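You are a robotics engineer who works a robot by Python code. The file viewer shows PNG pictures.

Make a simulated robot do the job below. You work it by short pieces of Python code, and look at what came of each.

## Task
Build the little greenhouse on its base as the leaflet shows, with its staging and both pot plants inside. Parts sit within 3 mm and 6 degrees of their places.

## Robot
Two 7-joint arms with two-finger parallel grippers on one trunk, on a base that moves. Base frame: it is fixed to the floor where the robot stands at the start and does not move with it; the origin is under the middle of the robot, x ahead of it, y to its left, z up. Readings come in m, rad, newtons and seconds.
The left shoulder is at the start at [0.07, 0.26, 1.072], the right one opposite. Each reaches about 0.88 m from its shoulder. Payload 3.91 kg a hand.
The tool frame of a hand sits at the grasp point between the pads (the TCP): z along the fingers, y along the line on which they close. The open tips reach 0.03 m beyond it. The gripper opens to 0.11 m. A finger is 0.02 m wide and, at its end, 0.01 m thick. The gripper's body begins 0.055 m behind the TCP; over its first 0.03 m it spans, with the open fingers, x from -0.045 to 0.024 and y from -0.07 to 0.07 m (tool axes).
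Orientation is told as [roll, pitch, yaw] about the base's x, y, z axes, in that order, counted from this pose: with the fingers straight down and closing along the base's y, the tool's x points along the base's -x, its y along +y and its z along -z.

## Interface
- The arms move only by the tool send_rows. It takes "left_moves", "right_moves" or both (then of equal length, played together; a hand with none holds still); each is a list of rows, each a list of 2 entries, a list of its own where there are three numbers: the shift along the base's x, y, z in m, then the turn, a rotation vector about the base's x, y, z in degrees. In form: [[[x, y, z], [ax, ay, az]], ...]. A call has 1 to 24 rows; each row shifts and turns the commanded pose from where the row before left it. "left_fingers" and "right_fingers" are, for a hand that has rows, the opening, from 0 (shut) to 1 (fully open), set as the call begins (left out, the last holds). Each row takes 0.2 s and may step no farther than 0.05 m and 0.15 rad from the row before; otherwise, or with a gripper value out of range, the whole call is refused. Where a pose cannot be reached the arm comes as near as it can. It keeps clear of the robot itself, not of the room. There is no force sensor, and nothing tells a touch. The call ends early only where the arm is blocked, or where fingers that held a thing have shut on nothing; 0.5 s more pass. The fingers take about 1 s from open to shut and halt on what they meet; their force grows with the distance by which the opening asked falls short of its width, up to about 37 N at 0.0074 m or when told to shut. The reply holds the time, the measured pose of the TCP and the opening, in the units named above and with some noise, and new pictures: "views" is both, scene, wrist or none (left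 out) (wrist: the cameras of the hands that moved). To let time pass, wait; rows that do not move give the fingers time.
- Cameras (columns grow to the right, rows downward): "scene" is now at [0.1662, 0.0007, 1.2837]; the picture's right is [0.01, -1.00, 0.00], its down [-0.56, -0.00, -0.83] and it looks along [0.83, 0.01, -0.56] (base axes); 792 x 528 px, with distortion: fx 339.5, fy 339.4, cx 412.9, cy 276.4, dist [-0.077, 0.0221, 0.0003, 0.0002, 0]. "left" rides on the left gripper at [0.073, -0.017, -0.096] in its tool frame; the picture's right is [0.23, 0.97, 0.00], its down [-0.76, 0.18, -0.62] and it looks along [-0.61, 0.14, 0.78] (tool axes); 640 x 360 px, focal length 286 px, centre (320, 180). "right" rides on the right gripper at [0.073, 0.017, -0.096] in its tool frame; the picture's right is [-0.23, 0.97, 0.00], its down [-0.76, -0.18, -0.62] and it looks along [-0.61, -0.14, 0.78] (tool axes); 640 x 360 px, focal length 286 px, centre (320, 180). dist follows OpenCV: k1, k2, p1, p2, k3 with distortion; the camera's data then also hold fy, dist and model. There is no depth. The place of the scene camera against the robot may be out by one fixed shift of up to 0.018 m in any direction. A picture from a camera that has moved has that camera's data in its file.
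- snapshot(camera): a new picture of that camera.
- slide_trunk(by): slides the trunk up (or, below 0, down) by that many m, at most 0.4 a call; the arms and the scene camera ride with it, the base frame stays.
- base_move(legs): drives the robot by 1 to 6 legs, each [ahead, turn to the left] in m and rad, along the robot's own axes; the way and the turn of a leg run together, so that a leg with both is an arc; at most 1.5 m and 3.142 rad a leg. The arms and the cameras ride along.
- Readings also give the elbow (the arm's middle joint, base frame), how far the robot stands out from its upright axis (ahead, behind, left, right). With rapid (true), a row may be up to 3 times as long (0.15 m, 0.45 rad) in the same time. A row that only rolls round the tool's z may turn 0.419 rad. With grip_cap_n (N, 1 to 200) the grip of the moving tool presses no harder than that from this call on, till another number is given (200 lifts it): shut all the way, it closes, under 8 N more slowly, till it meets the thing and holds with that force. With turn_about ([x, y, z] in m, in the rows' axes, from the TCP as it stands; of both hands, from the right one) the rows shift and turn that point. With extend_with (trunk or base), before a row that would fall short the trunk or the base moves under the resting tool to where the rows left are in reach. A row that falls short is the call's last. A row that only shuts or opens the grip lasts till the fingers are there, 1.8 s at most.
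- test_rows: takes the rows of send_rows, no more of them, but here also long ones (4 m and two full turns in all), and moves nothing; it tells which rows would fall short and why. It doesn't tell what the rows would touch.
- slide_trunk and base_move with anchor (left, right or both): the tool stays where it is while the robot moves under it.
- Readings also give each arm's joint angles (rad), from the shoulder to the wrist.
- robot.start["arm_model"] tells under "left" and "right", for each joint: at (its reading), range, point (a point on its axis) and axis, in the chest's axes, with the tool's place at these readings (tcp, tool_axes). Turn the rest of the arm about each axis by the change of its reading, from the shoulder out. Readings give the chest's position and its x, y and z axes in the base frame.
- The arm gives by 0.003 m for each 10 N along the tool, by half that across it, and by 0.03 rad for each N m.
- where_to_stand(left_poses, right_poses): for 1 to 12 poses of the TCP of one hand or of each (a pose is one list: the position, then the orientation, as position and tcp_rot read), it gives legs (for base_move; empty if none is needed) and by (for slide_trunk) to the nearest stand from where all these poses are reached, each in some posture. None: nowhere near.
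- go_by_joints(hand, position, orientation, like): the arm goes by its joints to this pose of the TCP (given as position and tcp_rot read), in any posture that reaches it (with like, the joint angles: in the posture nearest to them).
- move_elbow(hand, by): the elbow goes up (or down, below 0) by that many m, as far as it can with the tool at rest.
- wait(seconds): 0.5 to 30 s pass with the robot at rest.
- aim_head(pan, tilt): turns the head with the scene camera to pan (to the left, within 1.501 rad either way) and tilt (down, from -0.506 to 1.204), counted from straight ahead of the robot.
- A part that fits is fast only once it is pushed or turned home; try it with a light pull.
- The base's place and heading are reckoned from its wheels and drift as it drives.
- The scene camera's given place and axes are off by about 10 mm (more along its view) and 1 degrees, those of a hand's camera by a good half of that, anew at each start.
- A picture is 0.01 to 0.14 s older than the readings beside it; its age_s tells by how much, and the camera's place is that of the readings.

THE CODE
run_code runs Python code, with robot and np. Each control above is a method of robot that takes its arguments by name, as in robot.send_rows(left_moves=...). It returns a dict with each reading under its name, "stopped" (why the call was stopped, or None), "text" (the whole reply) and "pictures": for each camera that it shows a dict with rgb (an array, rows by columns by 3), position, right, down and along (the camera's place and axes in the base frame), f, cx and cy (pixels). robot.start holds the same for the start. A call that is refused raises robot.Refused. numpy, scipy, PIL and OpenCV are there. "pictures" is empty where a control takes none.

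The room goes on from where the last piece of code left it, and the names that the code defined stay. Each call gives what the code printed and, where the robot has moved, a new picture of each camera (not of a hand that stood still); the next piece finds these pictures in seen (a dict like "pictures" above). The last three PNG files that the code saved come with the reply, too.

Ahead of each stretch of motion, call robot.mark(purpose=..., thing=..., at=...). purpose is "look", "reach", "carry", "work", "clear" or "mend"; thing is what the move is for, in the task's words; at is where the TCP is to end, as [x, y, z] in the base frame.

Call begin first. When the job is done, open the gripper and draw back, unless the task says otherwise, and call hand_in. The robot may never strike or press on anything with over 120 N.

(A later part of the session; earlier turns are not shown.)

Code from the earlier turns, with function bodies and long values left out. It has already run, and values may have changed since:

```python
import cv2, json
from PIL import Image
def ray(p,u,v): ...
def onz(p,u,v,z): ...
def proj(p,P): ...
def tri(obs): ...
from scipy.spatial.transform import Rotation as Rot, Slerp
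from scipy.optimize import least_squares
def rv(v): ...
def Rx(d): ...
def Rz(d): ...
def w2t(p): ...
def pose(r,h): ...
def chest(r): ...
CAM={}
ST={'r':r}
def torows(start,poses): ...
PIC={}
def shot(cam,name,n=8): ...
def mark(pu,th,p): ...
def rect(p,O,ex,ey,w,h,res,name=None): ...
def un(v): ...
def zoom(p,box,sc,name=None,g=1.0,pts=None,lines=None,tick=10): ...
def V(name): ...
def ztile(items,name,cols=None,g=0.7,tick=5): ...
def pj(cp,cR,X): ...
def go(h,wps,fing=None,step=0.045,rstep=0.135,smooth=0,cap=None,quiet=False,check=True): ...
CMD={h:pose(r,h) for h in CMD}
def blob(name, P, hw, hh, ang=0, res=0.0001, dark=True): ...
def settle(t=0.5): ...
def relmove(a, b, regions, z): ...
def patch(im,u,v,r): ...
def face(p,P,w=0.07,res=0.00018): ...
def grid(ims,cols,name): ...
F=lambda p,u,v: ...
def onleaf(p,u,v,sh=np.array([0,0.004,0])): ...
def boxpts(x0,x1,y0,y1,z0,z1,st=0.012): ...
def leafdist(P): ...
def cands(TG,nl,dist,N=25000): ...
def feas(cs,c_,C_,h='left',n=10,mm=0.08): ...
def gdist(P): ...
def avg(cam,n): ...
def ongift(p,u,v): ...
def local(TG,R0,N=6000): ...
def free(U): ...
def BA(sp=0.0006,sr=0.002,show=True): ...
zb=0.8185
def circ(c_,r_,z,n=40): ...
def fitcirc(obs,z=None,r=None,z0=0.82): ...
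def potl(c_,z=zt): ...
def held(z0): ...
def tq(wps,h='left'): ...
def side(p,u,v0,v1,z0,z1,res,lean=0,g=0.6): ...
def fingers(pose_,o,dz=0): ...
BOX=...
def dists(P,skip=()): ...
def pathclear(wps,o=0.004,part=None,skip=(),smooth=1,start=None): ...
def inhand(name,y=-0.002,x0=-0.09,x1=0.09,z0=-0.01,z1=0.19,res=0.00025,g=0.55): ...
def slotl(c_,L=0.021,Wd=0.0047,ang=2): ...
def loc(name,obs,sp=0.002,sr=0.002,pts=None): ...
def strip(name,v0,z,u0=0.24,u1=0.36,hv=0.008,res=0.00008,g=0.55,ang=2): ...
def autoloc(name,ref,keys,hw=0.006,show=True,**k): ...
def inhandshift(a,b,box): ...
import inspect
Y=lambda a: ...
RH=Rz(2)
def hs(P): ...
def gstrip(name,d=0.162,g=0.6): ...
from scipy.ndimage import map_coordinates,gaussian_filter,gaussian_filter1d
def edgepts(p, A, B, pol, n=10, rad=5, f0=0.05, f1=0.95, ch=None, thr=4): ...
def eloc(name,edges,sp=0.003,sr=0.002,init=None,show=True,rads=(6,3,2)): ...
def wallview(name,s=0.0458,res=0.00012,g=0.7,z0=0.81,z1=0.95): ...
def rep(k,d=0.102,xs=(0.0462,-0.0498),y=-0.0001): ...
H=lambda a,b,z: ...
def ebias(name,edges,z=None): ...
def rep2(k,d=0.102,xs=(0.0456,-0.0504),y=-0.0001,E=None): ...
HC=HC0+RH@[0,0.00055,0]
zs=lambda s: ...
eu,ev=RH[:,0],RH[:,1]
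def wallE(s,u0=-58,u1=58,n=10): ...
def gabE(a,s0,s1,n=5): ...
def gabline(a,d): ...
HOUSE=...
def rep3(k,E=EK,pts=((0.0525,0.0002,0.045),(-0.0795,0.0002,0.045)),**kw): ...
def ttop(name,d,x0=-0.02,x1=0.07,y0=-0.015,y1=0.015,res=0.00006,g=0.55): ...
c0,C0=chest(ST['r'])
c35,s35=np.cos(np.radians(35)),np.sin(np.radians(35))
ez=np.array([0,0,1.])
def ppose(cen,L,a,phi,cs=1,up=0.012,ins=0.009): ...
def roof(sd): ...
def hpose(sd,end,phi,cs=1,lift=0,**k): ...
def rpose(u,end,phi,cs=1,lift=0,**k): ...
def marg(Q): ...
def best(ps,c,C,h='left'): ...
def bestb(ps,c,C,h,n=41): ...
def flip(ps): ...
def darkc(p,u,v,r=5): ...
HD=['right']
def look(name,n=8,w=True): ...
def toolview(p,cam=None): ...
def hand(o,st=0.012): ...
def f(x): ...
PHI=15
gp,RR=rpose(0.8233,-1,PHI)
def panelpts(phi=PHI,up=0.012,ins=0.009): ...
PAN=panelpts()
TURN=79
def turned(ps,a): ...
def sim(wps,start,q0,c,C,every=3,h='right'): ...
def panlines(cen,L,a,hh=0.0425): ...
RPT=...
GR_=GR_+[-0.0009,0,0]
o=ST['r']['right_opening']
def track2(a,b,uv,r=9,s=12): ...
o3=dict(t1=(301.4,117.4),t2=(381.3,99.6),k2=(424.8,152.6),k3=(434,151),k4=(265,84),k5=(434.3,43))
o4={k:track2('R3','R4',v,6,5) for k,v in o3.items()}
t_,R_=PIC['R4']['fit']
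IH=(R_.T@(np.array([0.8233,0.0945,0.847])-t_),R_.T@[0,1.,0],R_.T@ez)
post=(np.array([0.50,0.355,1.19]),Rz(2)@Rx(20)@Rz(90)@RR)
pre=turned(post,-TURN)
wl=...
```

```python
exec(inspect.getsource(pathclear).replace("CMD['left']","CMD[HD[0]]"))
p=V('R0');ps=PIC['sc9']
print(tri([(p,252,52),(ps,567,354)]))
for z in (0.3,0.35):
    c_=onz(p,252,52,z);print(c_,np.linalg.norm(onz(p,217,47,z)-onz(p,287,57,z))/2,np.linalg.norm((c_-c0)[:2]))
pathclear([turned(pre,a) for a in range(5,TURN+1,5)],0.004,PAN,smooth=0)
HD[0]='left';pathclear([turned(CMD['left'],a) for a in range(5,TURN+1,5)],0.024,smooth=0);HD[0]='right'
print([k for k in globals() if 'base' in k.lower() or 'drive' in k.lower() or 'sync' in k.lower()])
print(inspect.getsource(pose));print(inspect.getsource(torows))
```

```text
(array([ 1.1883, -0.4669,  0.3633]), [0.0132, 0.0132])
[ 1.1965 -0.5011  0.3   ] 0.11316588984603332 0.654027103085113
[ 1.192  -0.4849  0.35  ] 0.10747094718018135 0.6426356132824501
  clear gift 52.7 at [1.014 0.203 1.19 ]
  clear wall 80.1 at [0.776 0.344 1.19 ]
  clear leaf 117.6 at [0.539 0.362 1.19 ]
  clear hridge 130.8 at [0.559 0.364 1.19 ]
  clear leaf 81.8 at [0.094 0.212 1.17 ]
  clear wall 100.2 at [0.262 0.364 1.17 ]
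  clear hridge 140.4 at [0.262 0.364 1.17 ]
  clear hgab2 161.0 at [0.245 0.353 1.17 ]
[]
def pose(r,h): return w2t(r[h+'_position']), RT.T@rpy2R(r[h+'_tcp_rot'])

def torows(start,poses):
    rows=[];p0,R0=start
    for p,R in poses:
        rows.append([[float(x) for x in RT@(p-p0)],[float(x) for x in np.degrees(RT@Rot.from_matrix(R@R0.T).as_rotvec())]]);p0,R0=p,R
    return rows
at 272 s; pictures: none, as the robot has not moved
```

```python
def turnbase(deg):
    r0=ST['r'];x0=np.array(r0['robot x, y, heading'])
    q=robot.base_move(legs=[[0,float(np.radians(deg))]]);ST['r']=q;x1=np.array(q['robot x, y, heading']);print(q['text'])
    Rr=Rz(np.degrees(x1[2]-x0[2]));a=w2t([x0[0],x0[1],0]);b=w2t([x1[0],x1[1],0])
    for h in CMD:
        CMD[h]=(b+Rr@(CMD[h][0]-a),Rr@CMD[h][1]);m=pose(q,h);print(h,CMD[h][0],((m[0]-CMD[h][0])*1000).round(1),np.degrees(Rot.from_matrix(m[1]@CMD[h][1].T).as_rotvec()).round(2))
    return q
q=turnbase(TURN)
look('R7');shot('scene','sc10',8)
print(track2('R4','R7',o4['t1'],6,5),track2('R4','R7',(313,50),7,5))
RIDGE=[[H(u,d*2,z) for u,z in((-80,0.9625),(80,0.9625),(80,0.9895),(-80,0.9895),(-80,0.9625))] for d in(-1,1)]+[[H(a*66,0,0.9895),H(a*66,0,0.998)] for a in(-1,1)]
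BASE=[[H(a,b,zb) for a,b in((-89.5,-75),(104.5,-75),(104.5,75),(-89.5,75),(-89.5,-75))]]
zoom(V('R7'),(160,60,480,300),4.5,'a.png',g=0.7,lines=[HOUSE,RIDGE,BASE])
```

```text
t: 275.6
left_position: [0.1957, -0.4875, 1.1672]
left_tcp_rot: [0.0, 0.001, 0.776]
left_opening: 0.024
left_joint angles: [1.124, 2.278, -1.524, 2.051, -1.175, 0.117, 0.754]
left_elbow: [0.2502, -0.7037, 1.5183]
right_position: [1.0685, -0.1558, 1.1911]
right_tcp_rot: [0.948, 1.14, 0.3]
right_opening: 0.0032
right_joint angles: [1.278, 0.956, -1.798, 1.993, 0.117, -0.03, -2.274]
right_elbow: [1.4253, -0.4695, 1.3446]
trunk travel left (down, up): [-0.932, 0.008]
robot x, y, heading: [0.831, -0.672, 1.398]
stands out: [0.574, 0.284, 0.718, 0.626]
chest position: [0.8329, -0.6697, 1.4222]
chest axes: [[0.1716, 0.9852, -0.0002], [-0.9852, 0.1716, 0.0002], [0.0003, 0.0002, 1.0]]
head pan, tilt: [0.002, 1.201]
left [-0.0046 -0.4434  1.17  ] [ 7.5 -1.1 -2.8] [-0.06  0.01  0.28]
right [0.4879 0.3503 1.19  ] [-1.4  4.1  1.1] [-0.17 -0.02  0.52]
[303.0667 116.7333] [314.      50.6667]
at 276 s; pictures: scene, right, left, a.png
```

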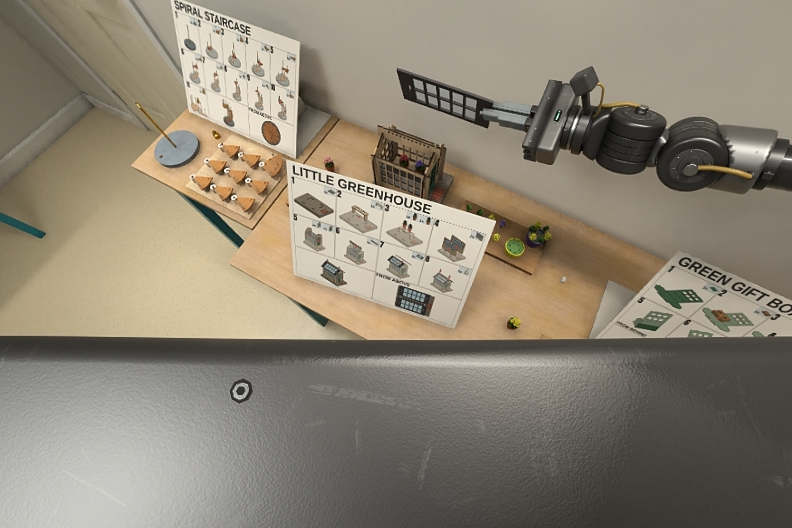

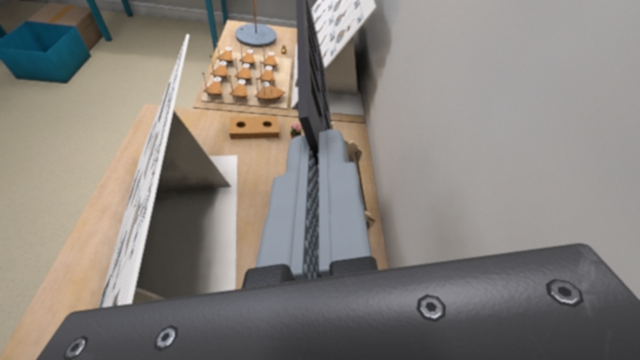

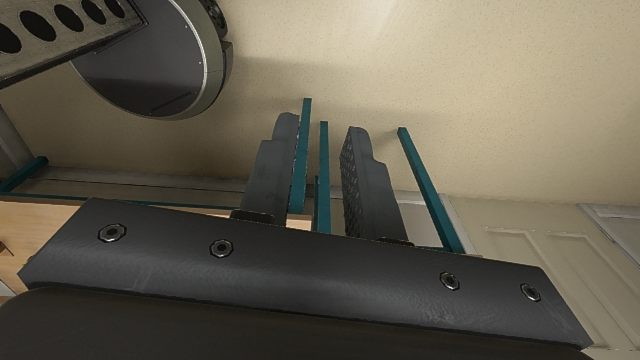

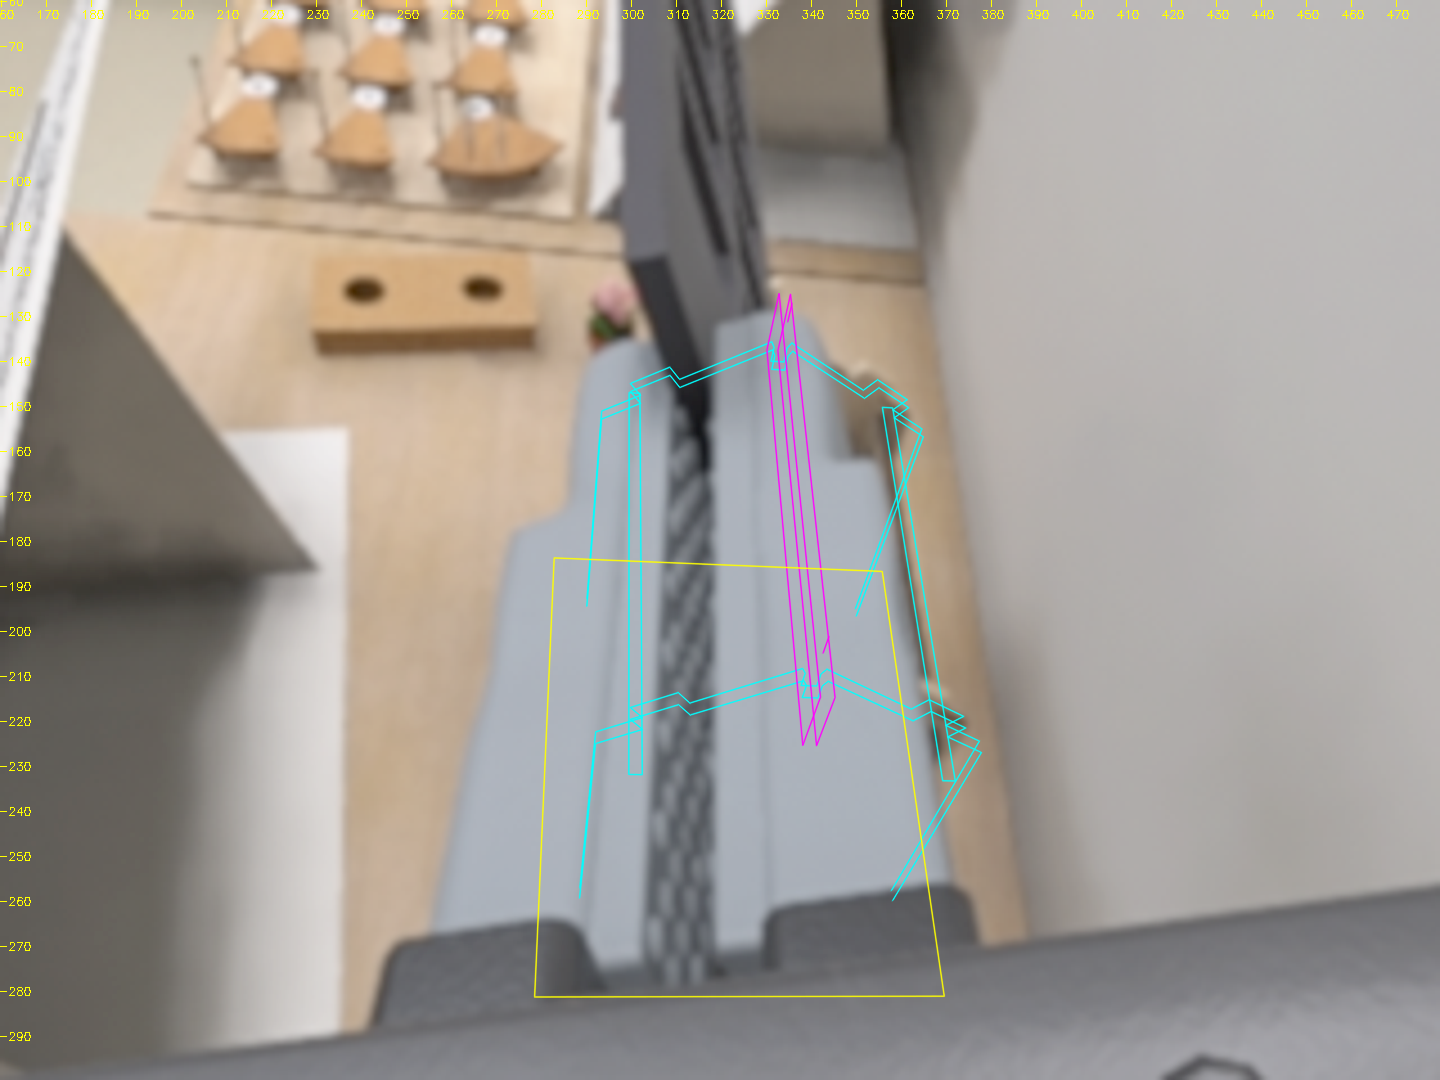

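```python
c1,C1=chest(ST['r'])
def seat(sd,lift=0):
    cen,a,n=roof(sd);A=np.stack([-eu,a,np.cross(-eu,a)],1);B=np.stack([IH[1],IH[2],np.cross(IH[1],IH[2])],1);R=A@B.T
    return cen+lift*n-R@IH[0],R
sp_,SR=seat(1);print(sp_)
for k in ['hgab1','hgab2','hridge']: BOX.pop(k,None)
BOX['hridge']=(0.217,0.379,0.397,0.409,0.96,1.0)
wd=[(sp_+[0.03,-0.012,0.075],SR)]
pathclear(wd,0.004,PAN);print(tq(wd+[(sp_,SR),(sp_+[0.06,0,0.01],SR)],'right'))
go('right',wd,step=0.025,rstep=0.07)
look('F1');print((PIC['F1']['tool'][0]-PIC['F1']['cmd'][0])*1000)
print(track2('R4','F1',o4['t1'],6,5),track2('R4','F1',(313,50),7,5))
zoom(V('F1'),(80,20,400,300),4.5,'a.png',g=0.7,lines=[HOUSE,RIDGE,BASE])
```

```text
[0.3997 0.4312 0.9659]
  clear hridge 33.3 at [0.43  0.419 1.041]
  clear wall 51.0 at [0.43  0.419 1.041]
  clear fwall 61.4 at [0.43  0.419 1.041]
  clear leaf 81.3 at [0.449 0.396 1.091]
ok
right cmd [0.4297 0.4192 1.0409] err mm [-0.1  3.3  0.6] deg [-0.33 -0.58  0.6 ] open 0.0032 q [0.997, 0.621, -1.829, 1.382, 0.456, 0.12, -2.915] elb [0.86 0.32 1.24] chest z 1.4217
[0.2301 3.2312 0.9273]
[302.9    116.5667] [314.1667  51.3333]
at 279 s; pictures: scene, right, a.png
```

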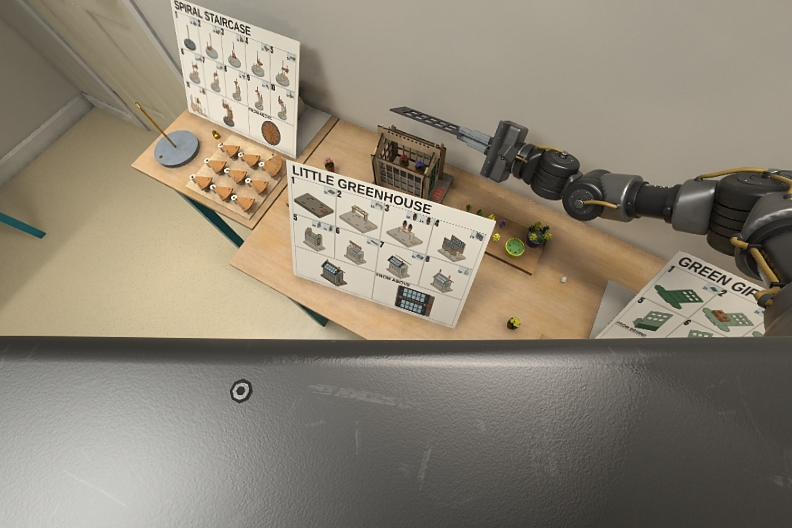

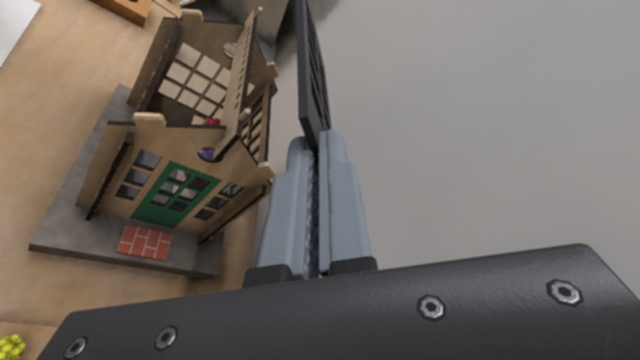

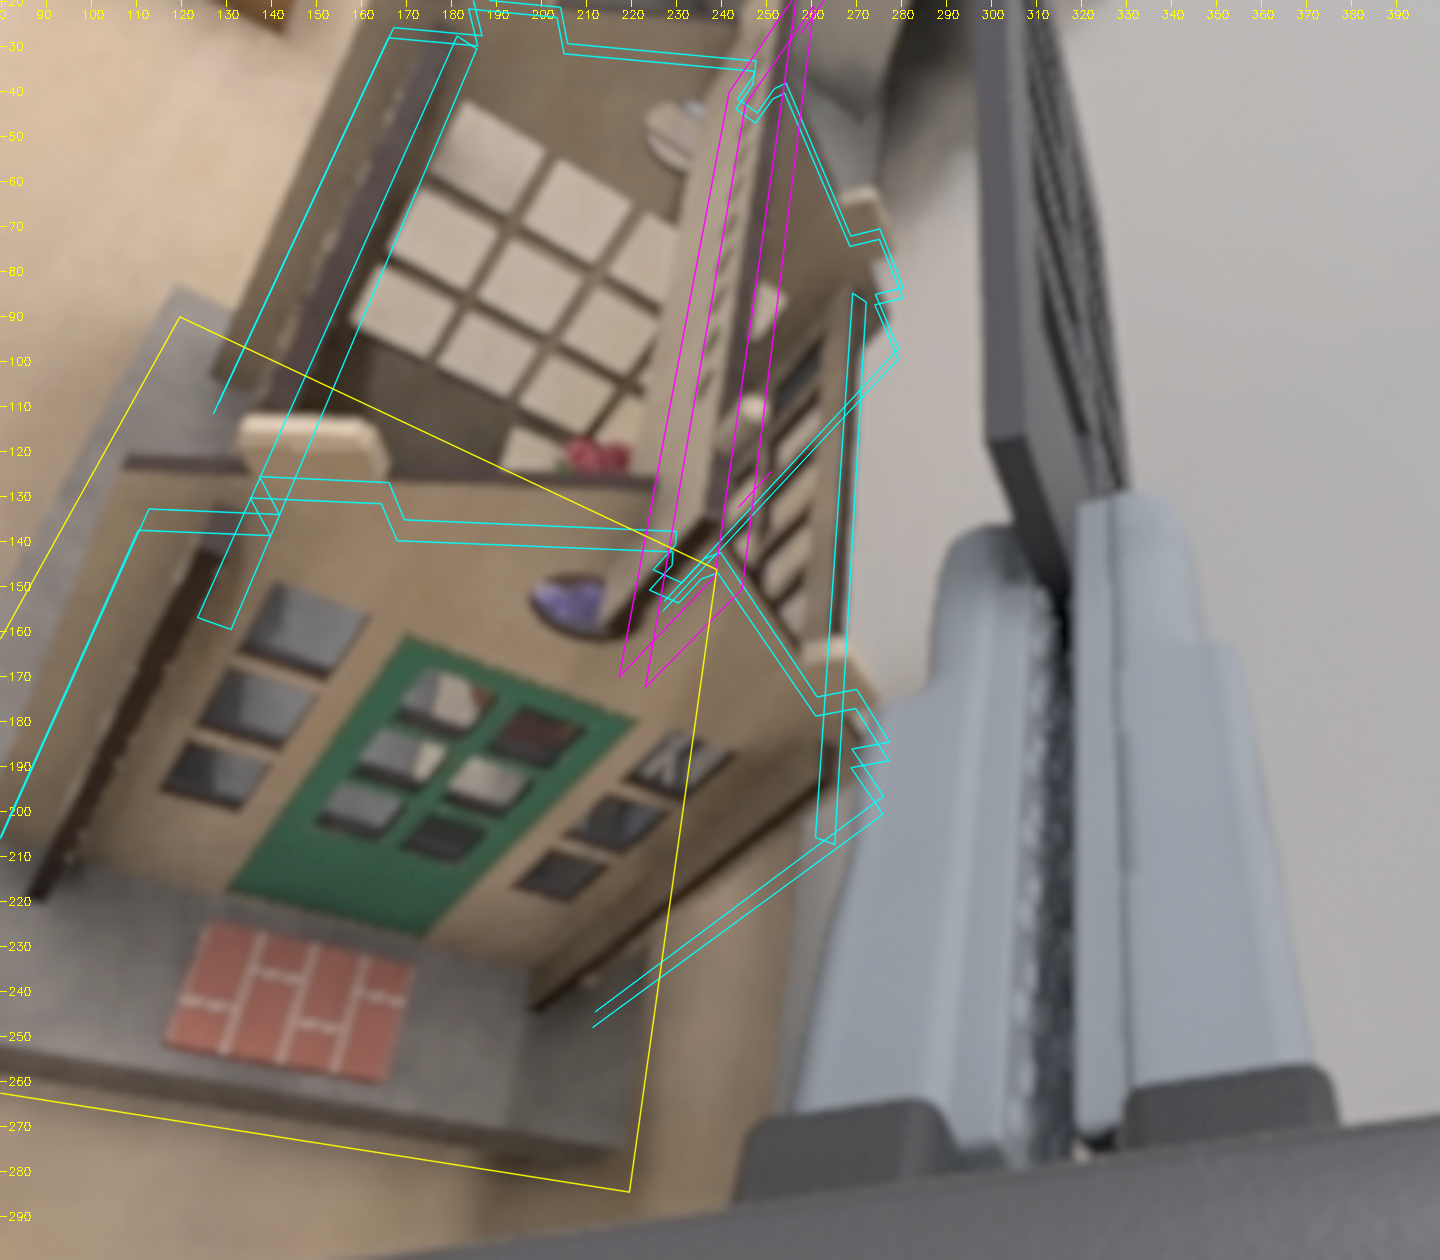

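```python
HP=dict(k1=H(75.4,-19.85,0.8205),k2=H(75.4,19.85,0.8205),k3=H(101.4,-19.85,0.8205),k4=H(101.4,19.85,0.8205),e1=H(68,-60,0.9385),t1=H(68,-33.4,zs(33.4)),peg=H(66,0,0.9975),re=H(80,0,0.9895),bmm=H(-89.5,-75,zb),t4=H(-64,33.4,zs(33.4)))
loc('F1',dict(k1=(125.7,224.5),k2=(171.7,235),k3=(116.3,251.7),k4=(165,260.3),e1=(106.8,124.3),t1=(165.3,126),peg=(247.3,110),re=(238.7,135.2),bmm=(119.5,83.3),t4=(265.7,66)),sp=0.02,sr=0.03,pts=HP)
def onH(p,uv,ax,val):
    o,d=ray(p,*uv);n=RH[:,ax];return o+d*((val/1000-(o-HC)@n)/(d@n))
for uv in [(169.3,160.7),(221,179.5),(130,217.2),(174.3,228)]: print(hs(onH(V('F1'),uv,0,68)))
zoom(V('F1'),(90,90,290,200),7.5,'a.png',g=0.7,lines=[HOUSE,RIDGE,BASE])
zoom(V('F1'),(140,0,340,110),7.5,'b.png',g=0.7,lines=[HOUSE,RIDGE,BASE])
def panrect(name,side=1,res=0.00015,g=0.5):
    n=np.cross(IH[1],IH[2]);n=n*np.sign(n[1])
    im=rect(toolview(PIC[name]),IH[0]+0.002*n-0.095*IH[1]-0.055*IH[2],IH[1],IH[2],0.2,0.11,res);im=(255*(im/255.)**g).astype('u1').copy()
    for l in np.arange(-90,101,10):
        cv2.putText(im,str(l),(int((l+95)/1000/res)-10,12),0,0.4,(255,255,0))
        for a in np.arange(-50,51,10): cv2.circle(im,(int((l+95)/1000/res),int((55-a)/1000/res)),1,(0,255,255),-1)
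    return im
Image.fromarray(np.vstack([panrect('R4'),panrect('F1')])).save('c.png')
```

```text
F1 off mm [ 8.08  4.52 -1.12] deg [-0.38 -0.27 -0.22] res [ 0.5  0.4 -0.3  0.3 -0.1  0.5 -0.2  0.6  1.6 -0.6 -0.1  0.1 -0.6  0.7
 -0.9 -0.7 -0.5 -0.8  0.6 -0.6]
[ 68.   -19.86 924.97]
[ 68.    19.17 925.53]
[ 68.   -19.28 822.12]
[ 68.    20.3  822.35]
at 279 s; pictures: a.png, b.png, c.png
```

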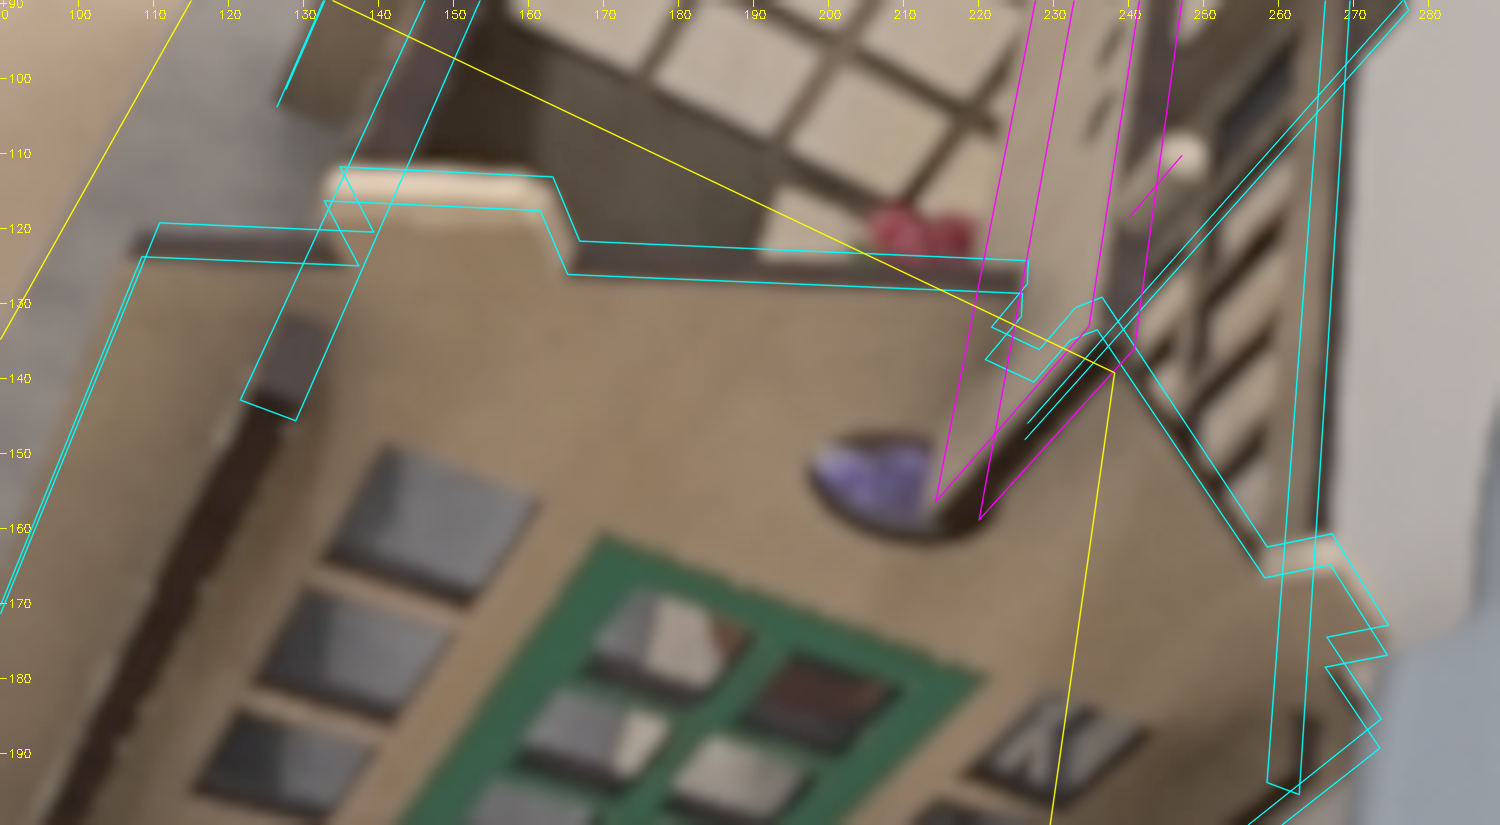

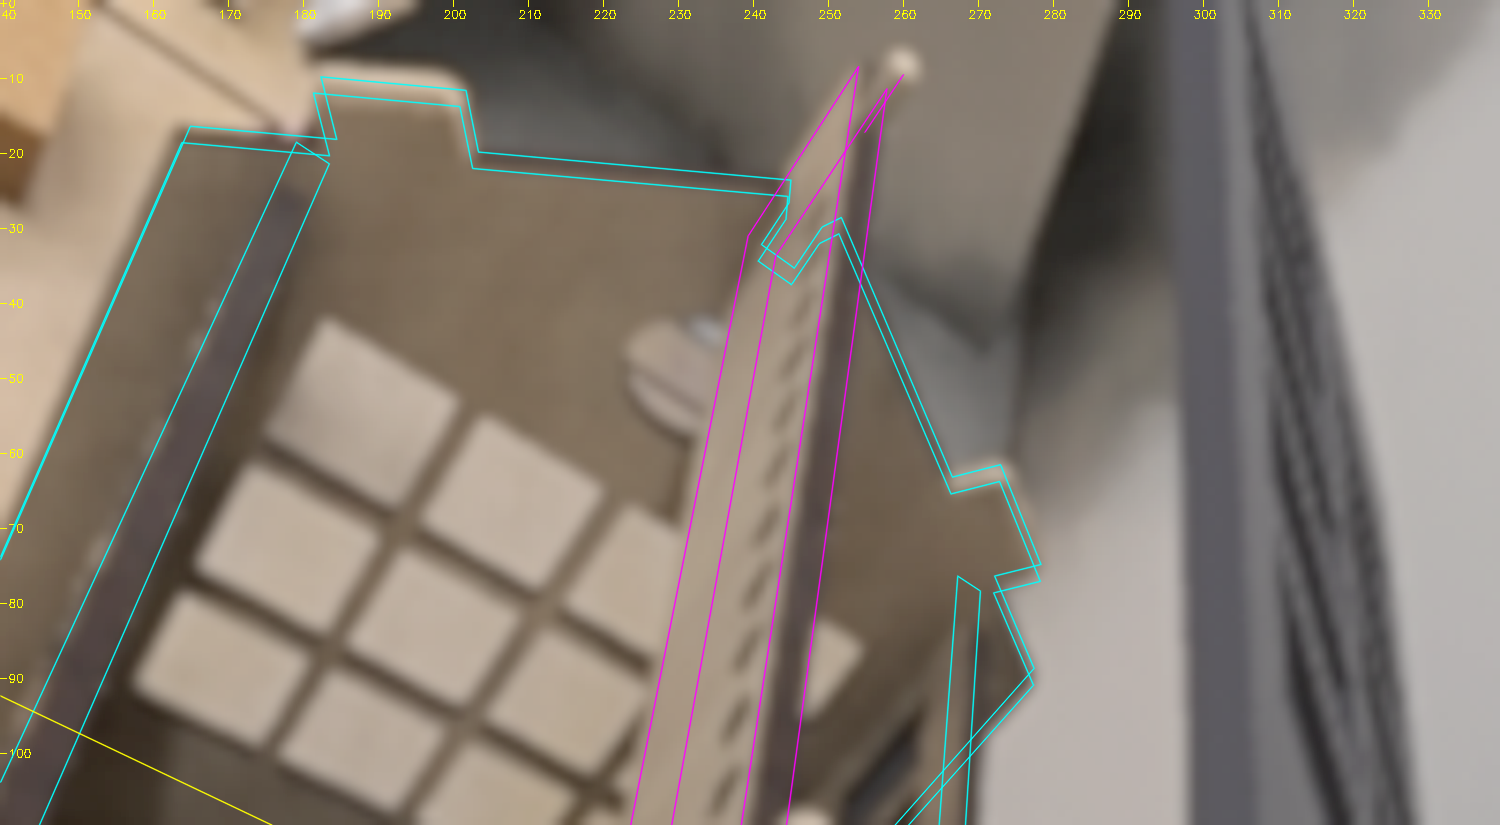

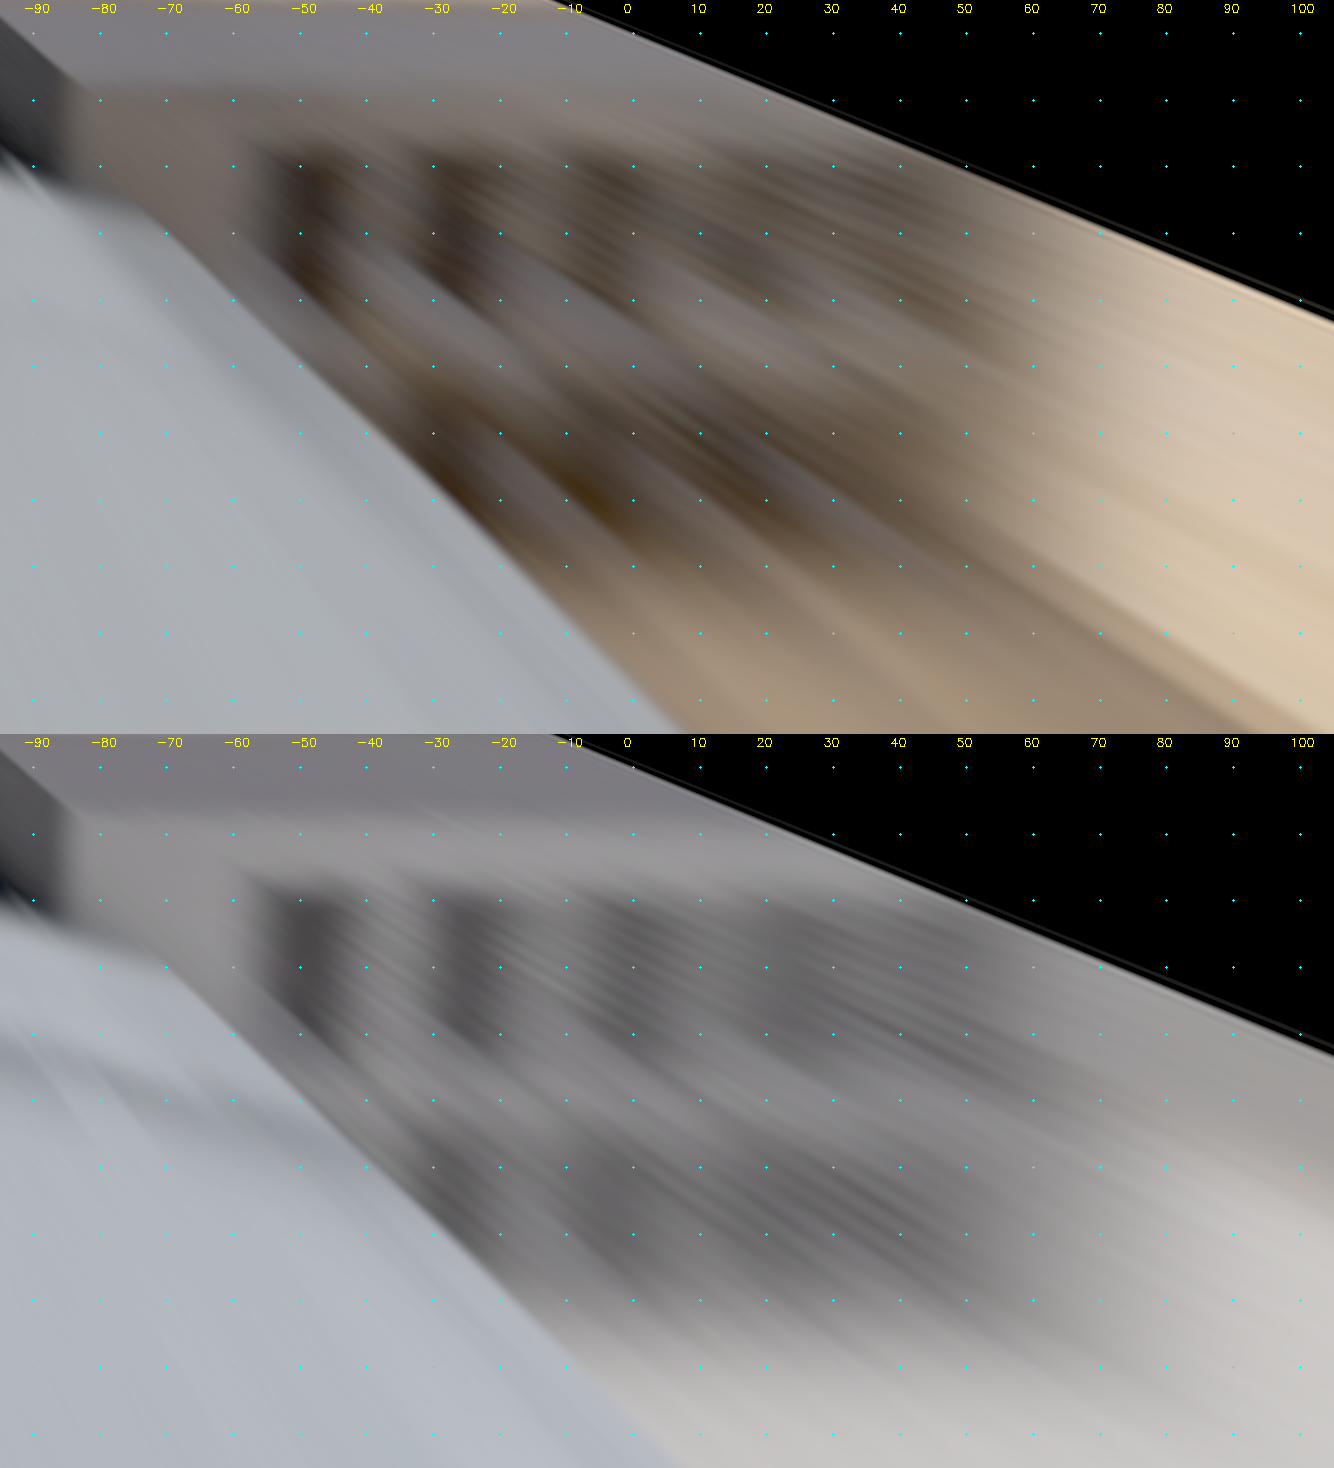

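```python
def corr(name,target,k=1.0):
    (tf,Rf),(tc,Rc)=PIC[name]['fit'],PIC[name]['cmd'];E=Rf@Rc.T
    return target[0]-(tf-tc),rv(-k*Rot.from_matrix(E).as_rotvec())@target[1]
def prep(name,sd):
    t_,R_=PIC[name]['fit'];cen,a,n=roof(sd);B=np.stack([eu,a,n],1);pc=t_+R_@IH[0];L=R_@IH[1]
    o=[((pc+e*0.066*L-(cen-e*0.066*eu))@B*1000).round(2) for e in(-1,1)]
    print('  slot err (u,a,n) near',o[0],'far',o[1],'roll',np.degrees((R_@IH[2])@n).round(2),'reading',((PIC[name]['tool'][0]-PIC[name]['cmd'][0])@B*1000).round(1));return o
prep('F1',1)
tg=seat(1,0.025);tg=(tg[0]+0.004*eu,tg[1])
go('right',[corr('F1',tg)],step=0.015)
look('F2')
def guess(name,prev):
    (tf,Rf),(tc,Rc)=PIC[prev]['fit'],PIC[prev]['cmd'];t_,R_=PIC[name]['cmd'];PIC[name]['fit']=(t_+tf-tc,Rf@Rc.T@R_)
guess('F2','F1')
zoom(V('F2'),(90,0,370,280),5,'a.png',g=0.7,lines=[HOUSE,RIDGE,BASE])
```

```text
slot err (u,a,n) near [37.91 49.38 55.27] far [37.92 48.63 55.06] roll 0.39 reading [ 0.3 -2.1  2.6]
right cmd [0.3951 0.4412 0.9875] err mm [0.  3.1 1.3] deg [-0.31 -0.53  0.38] open 0.0032 q [0.941, 0.419, -1.876, 0.988, 0.55, 0.267, -2.796] elb [0.79 0.3  1.21] chest z 1.4218
at 281 s; pictures: scene, right, a.png
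```

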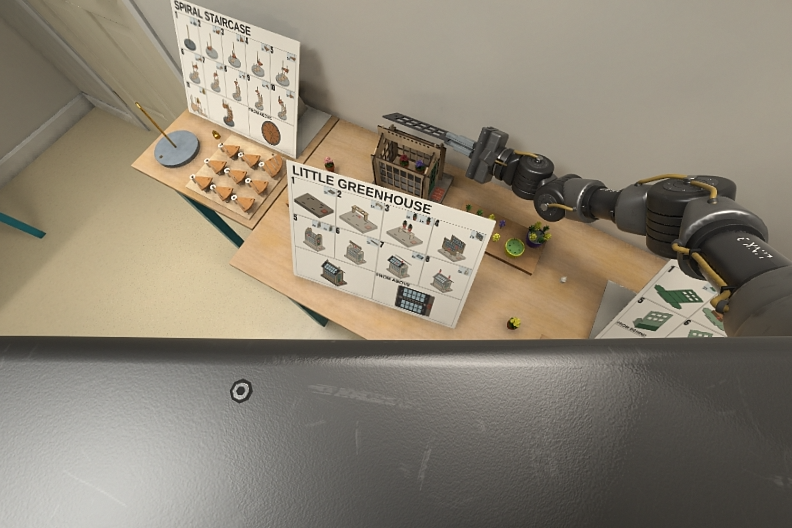

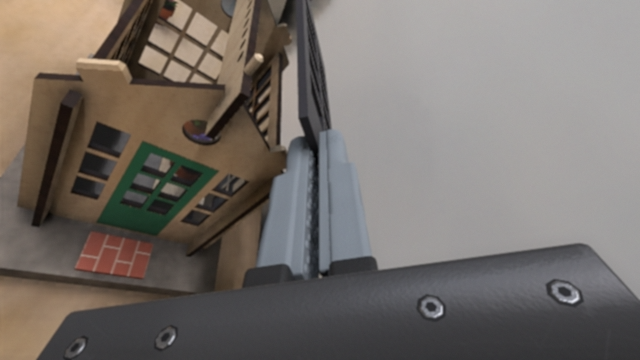

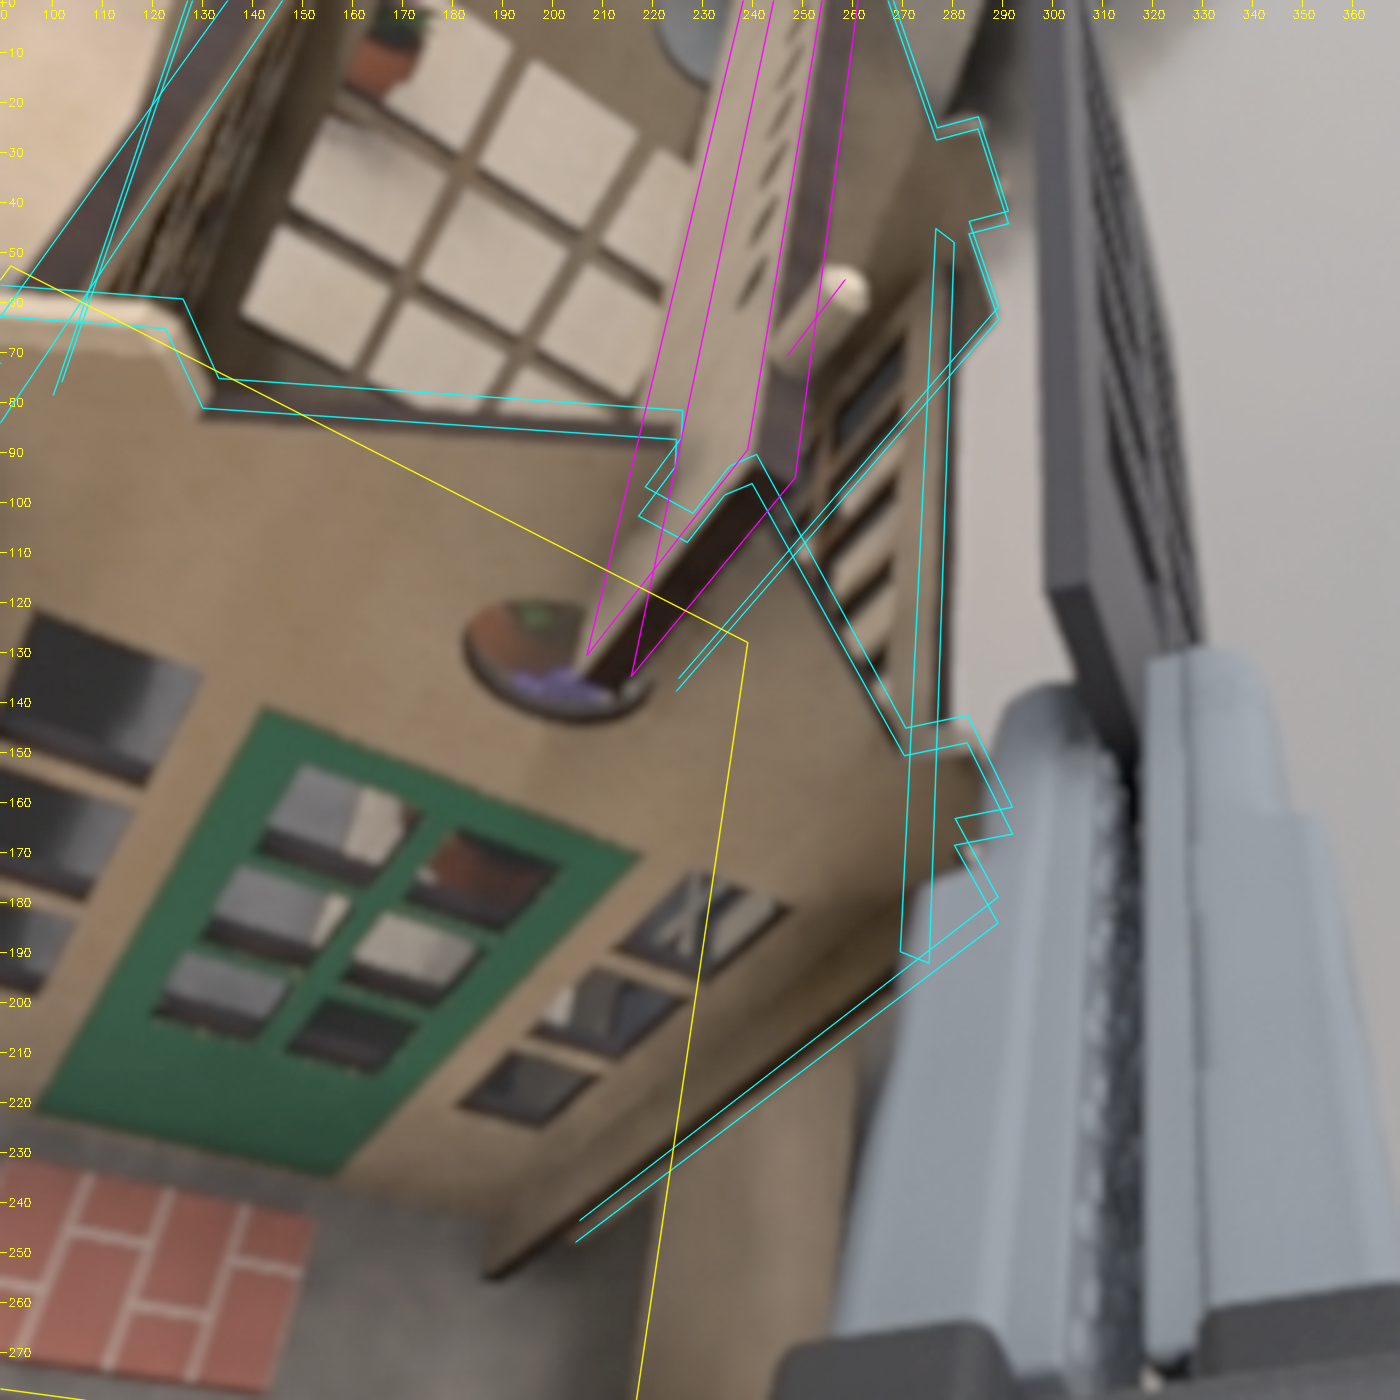

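```python
D0_=dict(W=60.3,k=0.7,s1=33.3,s2=46.8,th=7,dw=19.5,dz=925,db=822,ws=48,wz=938.5,rz=989.5,ru=80,b0=75.4,b1=101.4,bv0=-19.85,bv1=19.85,bz=820.5,ww=38.5,wt=928.5,wb=852,bu=105,zb=818.5)
DS=dict(W=1,k=0.01,s1=.7,s2=.7,th=1,dw=1,dz=3,db=3,ws=.7,wz=2,rz=2,ru=1,b0=1,b1=1,bv0=1,bv1=1,bz=2,ww=1,wt=3,wb=5,bu=1,zb=2)
DM=dict(D0_)
GRN=[-0.5,1,-0.5];RED=[1,-0.5,-0.5]
def hedges(D):
    g=type('o',(),D);Hh=lambda a,b,z:H(a,b,z/1000);Z=lambda s:980.5-g.k*abs(s);E={}
    def add(nm,A,B,pol,n,ch=None): E[nm]=(Hh(*A),Hh(*B),RH@np.array(pol,float),n,ch)
    for sd,t in((-1,'n'),(1,'f')):
        add('gs_o'+t,(68,sd*8,Z(8)),(68,sd*30,Z(30)),(1,0,0),8)
        add('gs_i'+t,(64,sd*8,Z(8)),(64,sd*20,Z(20)),(-1,0,0),4)
        add('ge_o'+t,(68,sd*50,Z(50)),(68,sd*58,Z(58)),(1,0,0),4)
        add('ge_i'+t,(64,sd*52,Z(52)),(64,sd*58,Z(58)),(-1,0,0),4)
        add('dr'+t,(68,sd*g.dw,832),(68,sd*g.dw,920),(0,-sd,0),8,GRN)
        add('ws_i'+t,(-68,sd*12,Z(12)),(-68,sd*30,Z(30)),(0,0,0),5)
        for a,tt in((1,'d'),(-1,'w')):
            uu=a*66+2
            add('tu'+tt+t,(uu-(4 if sd==1 and a==-1 else 0),sd*(g.s1+1.5*s35),Z(g.s1)+1.5*c35),(uu-(4 if sd==1 and a==-1 else 0),sd*(g.s1+4.5*s35),Z(g.s1)+4.5*c35),(0,0,0),2)
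    for k in ['tudn','tudf','tuwn']: E.pop(k)
    add('tudn',(64,-(g.s1+1.5*s35),Z(g.s1)+1.5*c35),(64,-(g.s1+4.5*s35),Z(g.s1)+4.5*c35),(0,-1,-0.7),3)
    add('side',(68,-g.W,835),(68,-g.W,932),(0,-1,0),8)
    add('dt',(68,-16,g.dz),(68,16,g.dz),(0,0,-1),8,GRN);add('db',(68,-16,g.db),(68,16,g.db),(0,0,1),6,GRN)
    add('b0',(g.b0,-16,g.bz),(g.b0,16,g.bz),(1,0,0),6,RED);add('b1',(g.b1,-16,g.bz),(g.b1,16,g.bz),(-1,0,0),6,RED)
    add('bv0',(79,g.bv0,g.bz),(98,g.bv0,g.bz),(0,1,0),4,RED);add('bv1',(79,g.bv1,g.bz),(98,g.bv1,g.bz),(0,-1,0),4,RED)
    add('rt',(-50,-2,g.rz),(50,-2,g.rz),(0,-1,0),10)
    add('re',(g.ru,-2,968),(g.ru,-2,986),(0,-1,0),5)
    add('wo',(-55,-g.ws-2,g.wz),(45,-g.ws-2,g.wz),(0,-1,0),8)
    add('wi',(-55,-g.ws+2,g.wz),(45,-g.ws+2,g.wz),(0,1,0),8)
    add('wfo',(-50,g.ws+2,g.wz),(35,g.ws+2,g.wz),(0,1,0),8)
    add('wt1',(-64,-35,g.wt),(-64,-26,g.wt),(0,0,-1),4);add('wt2',(-64,-15,g.wt),(-64,-6,g.wt),(0,0,-1),4)
    add('ww',(-66,-g.ww,912),(-66,-g.ww,925),(0,1,0),3)
    return E
from matplotlib.path import Path as MP
MASK=MP([(293,-5),(294,115),(284,140),(280,172),(268,176),(252,264),(238,268),(236,284),(60,306),(20,365),(645,365),(645,235),(385,252),(362,158),(345,125),(335,120),(330,55),(312,-5)])
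def meas(name,rad,skip=()):
    p=V(name);lin=(p['rgb']/255.)**2.2*255;out=[];ds=np.arange(-rad-2.5,rad+2.51,0.1)
    for nm,(A,B,pol,n,ch) in hedges(DM).items():
        if nm in skip: continue
        im=lin.mean(2) if ch is None else (p['rgb'].astype(float)@np.array(ch))
        fs=np.linspace(0,1,n);X=A+fs[:,None]*(B-A);U=proj(p,X);T=proj(p,X+1e-3*un(B-A))-U;T/=np.linalg.norm(T,axis=1)[:,None];N=np.c_[-T[:,1],T[:,0]]
        if pol.any(): N*=np.sign(((proj(p,X+1e-3*pol)-U)*N).sum(1))[:,None]
        for f_,u,t,nn in zip(fs,U,T,N):
            if not(4<u[0]<636 and 4<u[1]<356) or MASK.contains_point(u): continue
            P=u+ds[:,None,None]*nn+np.arange(-1.5,1.6,1)[None,:,None]*t
            pr=map_coordinates(im,[P[...,1],P[...,0]],order=1,mode='nearest').mean(1);g=gaussian_filter1d(pr,6,order=1)*10
            if not pol.any(): g=np.abs(g)
            g[:25]=0;g[-25:]=0;k=g.argmax()
            if g[k]>1.2 and 25<k<len(g)-26: out.append((nm,f_,u+ds[k]*nn,nn))
    return out
def hfit(names,free=False,rads=(4,2.5,1.8),skip=(),show=True,sr=0.01):
    ks=list(D0_) if free else []
    for rad in rads:
        M={k:meas(k,rad,skip) for k in names};F0={k:PIC[k]['fit'] for k in names};Dc=dict(DM)
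        def f(x):
            D=dict(Dc);D.update({k:Dc[k]+x[6*len(names)+i]*1000 for i,k in enumerate(ks)});E=hedges(D);o=[]
            for j,k in enumerate(names):
                cp,cR=CAM[PIC[k]['cam']];d=x[6*j:6*j+6];R2=rv(d[3:])@F0[k][1];t2=F0[k][0]+d[:3]
                X=np.array([E[m[0]][0]*(1-m[1])+E[m[0]][1]*m[1] for m in M[k]]);o.append(((pj(t2+R2@cp,R2@cR,X)-[m[2] for m in M[k]])*[m[3] for m in M[k]]).sum(1)/0.4)
            o.append([(D[k]-D0_[k])/DS[k] for k in ks])
            return np.concatenate(o)
        so=least_squares(f,np.zeros(6*len(names)+len(ks)),x_scale=0.001,loss='soft_l1',f_scale=1);x=so.x
        for j,k in enumerate(names): d=x[6*j:6*j+6];PIC[k]['fit']=(F0[k][0]+d[:3],rv(d[3:])@F0[k][1])
        DM.update({k:Dc[k]+x[6*len(names)+i]*1000 for i,k in enumerate(ks)})
    i=0
    for k in names:
        r=so.fun[i:i+len(M[k])]*0.4;i+=len(M[k]);(tf,Rf),(tc,Rc)=PIC[k]['fit'],PIC[k]['cmd']
        print(k,'off',((tf-tc)*1000).round(2),np.degrees(Rot.from_matrix(Rf@Rc.T).as_rotvec()).round(2),'n',len(r),'med',np.median(np.abs(r)).round(2))
        if show: print('   ',{nm:round(float(np.median([x for x,m in zip(r,M[k]) if m[0]==nm])),1) for nm in dict.fromkeys(m[0] for m in M[k])})
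hfit(['F1','F2']);prep('F1',1);prep('F2',1)
hfit(['F1','F2'],True,(2.5,1.8));prep('F1',1);prep('F2',1);print({k:round(float(v),3) for k,v in DM.items()})
zoom(V('F2'),(20,0,320,280),5,'a.png',g=0.7,lines=[[e[:2] for e in hedges(DM).values()]])
```

```text
Traceback (most recent call last):
  File "code168", line 32, in <module>
    from matplotlib.path import Path as MP
ModuleNotFoundError: No module named 'matplotlib'
at 281 s; pictures: none, as the robot has not moved
```

```python
import linecache
class MP:
    def __init__(s,P): s.P=np.array(P,'f4')
    def contains_point(s,u): return cv2.pointPolygonTest(s.P,(float(u[0]),float(u[1])),False)>=0
src=''.join(linecache.getlines(hedges.__code__.co_filename));print(len(src))
src=src.replace("from matplotlib.path import Path as MP\n","");SRC_H=src
exec(src)
```

```text
5134
F1 off [8.07 4.09 0.2 ] [-0.16 -0.44 -0.04] n 134 med 0.25
    {'gs_on': 0.1, 'gs_in': -0.1, 'ge_on': -0.4, 'ge_in': 0.5, 'drn': -0.2, 'ws_in': 1.0, 'gs_of': 0.0, 'gs_if': -0.0, 'drf': 0.0, 'ws_if': 0.3, 'tuwf': -1.3, 'tudn': -1.3, 'side': -1.4, 'dt': 0.4, 'db': 0.0, 'b0': 0.9, 'b1': -0.1, 'bv0': 0.1, 'bv1': 0.3, 'rt': 0.2, 're': 0.1, 'wo': -0.2, 'wt1': -0.2, 'wt2': -0.1, 'ww': 1.6}
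F2 off [ 7.11  4.1  -0.17] [-0.22 -0.81 -0.78] n 114 med 0.4
    {'gs_on': 0.2, 'gs_in': 0.0, 'ge_on': -0.1, 'ge_in': 0.3, 'drn': -0.4, 'gs_of': -0.1, 'gs_if': -0.0, 'drf': 0.5, 'ws_if': -0.1, 'tuwf': -1.2, 'tudn': -0.5, 'side': -0.6, 'dt': 1.1, 'db': 0.4, 'b0': 1.1, 'b1': -0.5, 'bv0': 0.1, 'bv1': -0.1, 'rt': 1.2, 're': 0.0, 'wo': -0.2, 'wi': -0.1, 'wt2': -1.4}
  slot err (u,a,n) near [37.88 50.52 56.03] far [37.88 49.88 55.26] roll 0.17 reading [ 0.3 -2.1  2.6]
  slot err (u,a,n) near [ 3.28  0.36 25.54] far [ 3.3  -1.41 25.26] roll -0.15 reading [ 0.5 -1.6  2.9]
F1 off [8.99 4.31 1.27] [-0.44 -0.6  -0.02] n 144 med 0.12
    {'gs_on': 0.1, 'gs_in': -0.1, 'ge_on': -0.1, 'ge_in': 0.1, 'drn': -0.1, 'ws_in': 0.7, 'gs_of': 0.1, 'gs_if': -0.1, 'drf': -0.2, 'ws_if': 0.4, 'tuwf': -0.6, 'tudn': -0.0, 'side': -0.1, 'dt': -0.1, 'db': -0.1, 'b0': 0.1, 'b1': 0.1, 'bv0': 0.1, 'bv1': 0.2, 'rt': -0.0, 're': 0.0, 'wo': -0.0, 'wfo': 0.0, 'wt1': 0.1, 'wt2': 0.2, 'ww': 0.1}
F2 off [8.79 3.95 0.91] [-0.36 -0.68 -0.46] n 125 med 0.11
    {'gs_on': 0.0, 'gs_in': 0.1, 'ge_on': 0.0, 'ge_in': 0.0, 'drn': 0.1, 'gs_of': -0.0, 'gs_if': -0.3, 'drf': 0.0, 'ws_if': 0.3, 'tuwf': 1.6, 'tudn': -0.0, 'side': 0.1, 'dt': 0.1, 'db': 0.1, 'b0': -0.0, 'b1': -0.1, 'bv0': -0.0, 'bv1': -0.1, 'rt': 0.1, 're': -0.0, 'wo': 0.0, 'wi': -0.1, 'wfo': -0.1, 'wt1': -0.3, 'wt2': -0.2}
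  slot err (u,a,n) near [38.83 50.93 56.83] far [38.83 50.12 55.76] roll 0.46 reading [ 0.3 -2.1  2.6]
  slot err (u,a,n) near [ 4.84  1.37 26.2 ] far [ 4.85  0.37 25.75] roll -0.01 reading [ 0.5 -1.6  2.9]
{'W': 61.837, 'k': 0.706, 's1': 34.017, 's2': 46.8, 'th': 7.0, 'dw': 19.804, 'dz': 924.915, 'db': 819.311, 'ws': 48.521, 'wz': 942.259, 'rz': 990.659, 'ru': 80.759, 'b0': 75.092, 'b1': 101.94, 'bv0': -20.586, 'bv1': 19.621, 'bz': 819.319, 'ww': 40.287, 'wt': 928.019, 'wb': 852.0, 'bu': 105.0, 'zb': 818.5}
at 281 s; pictures: a.png
```

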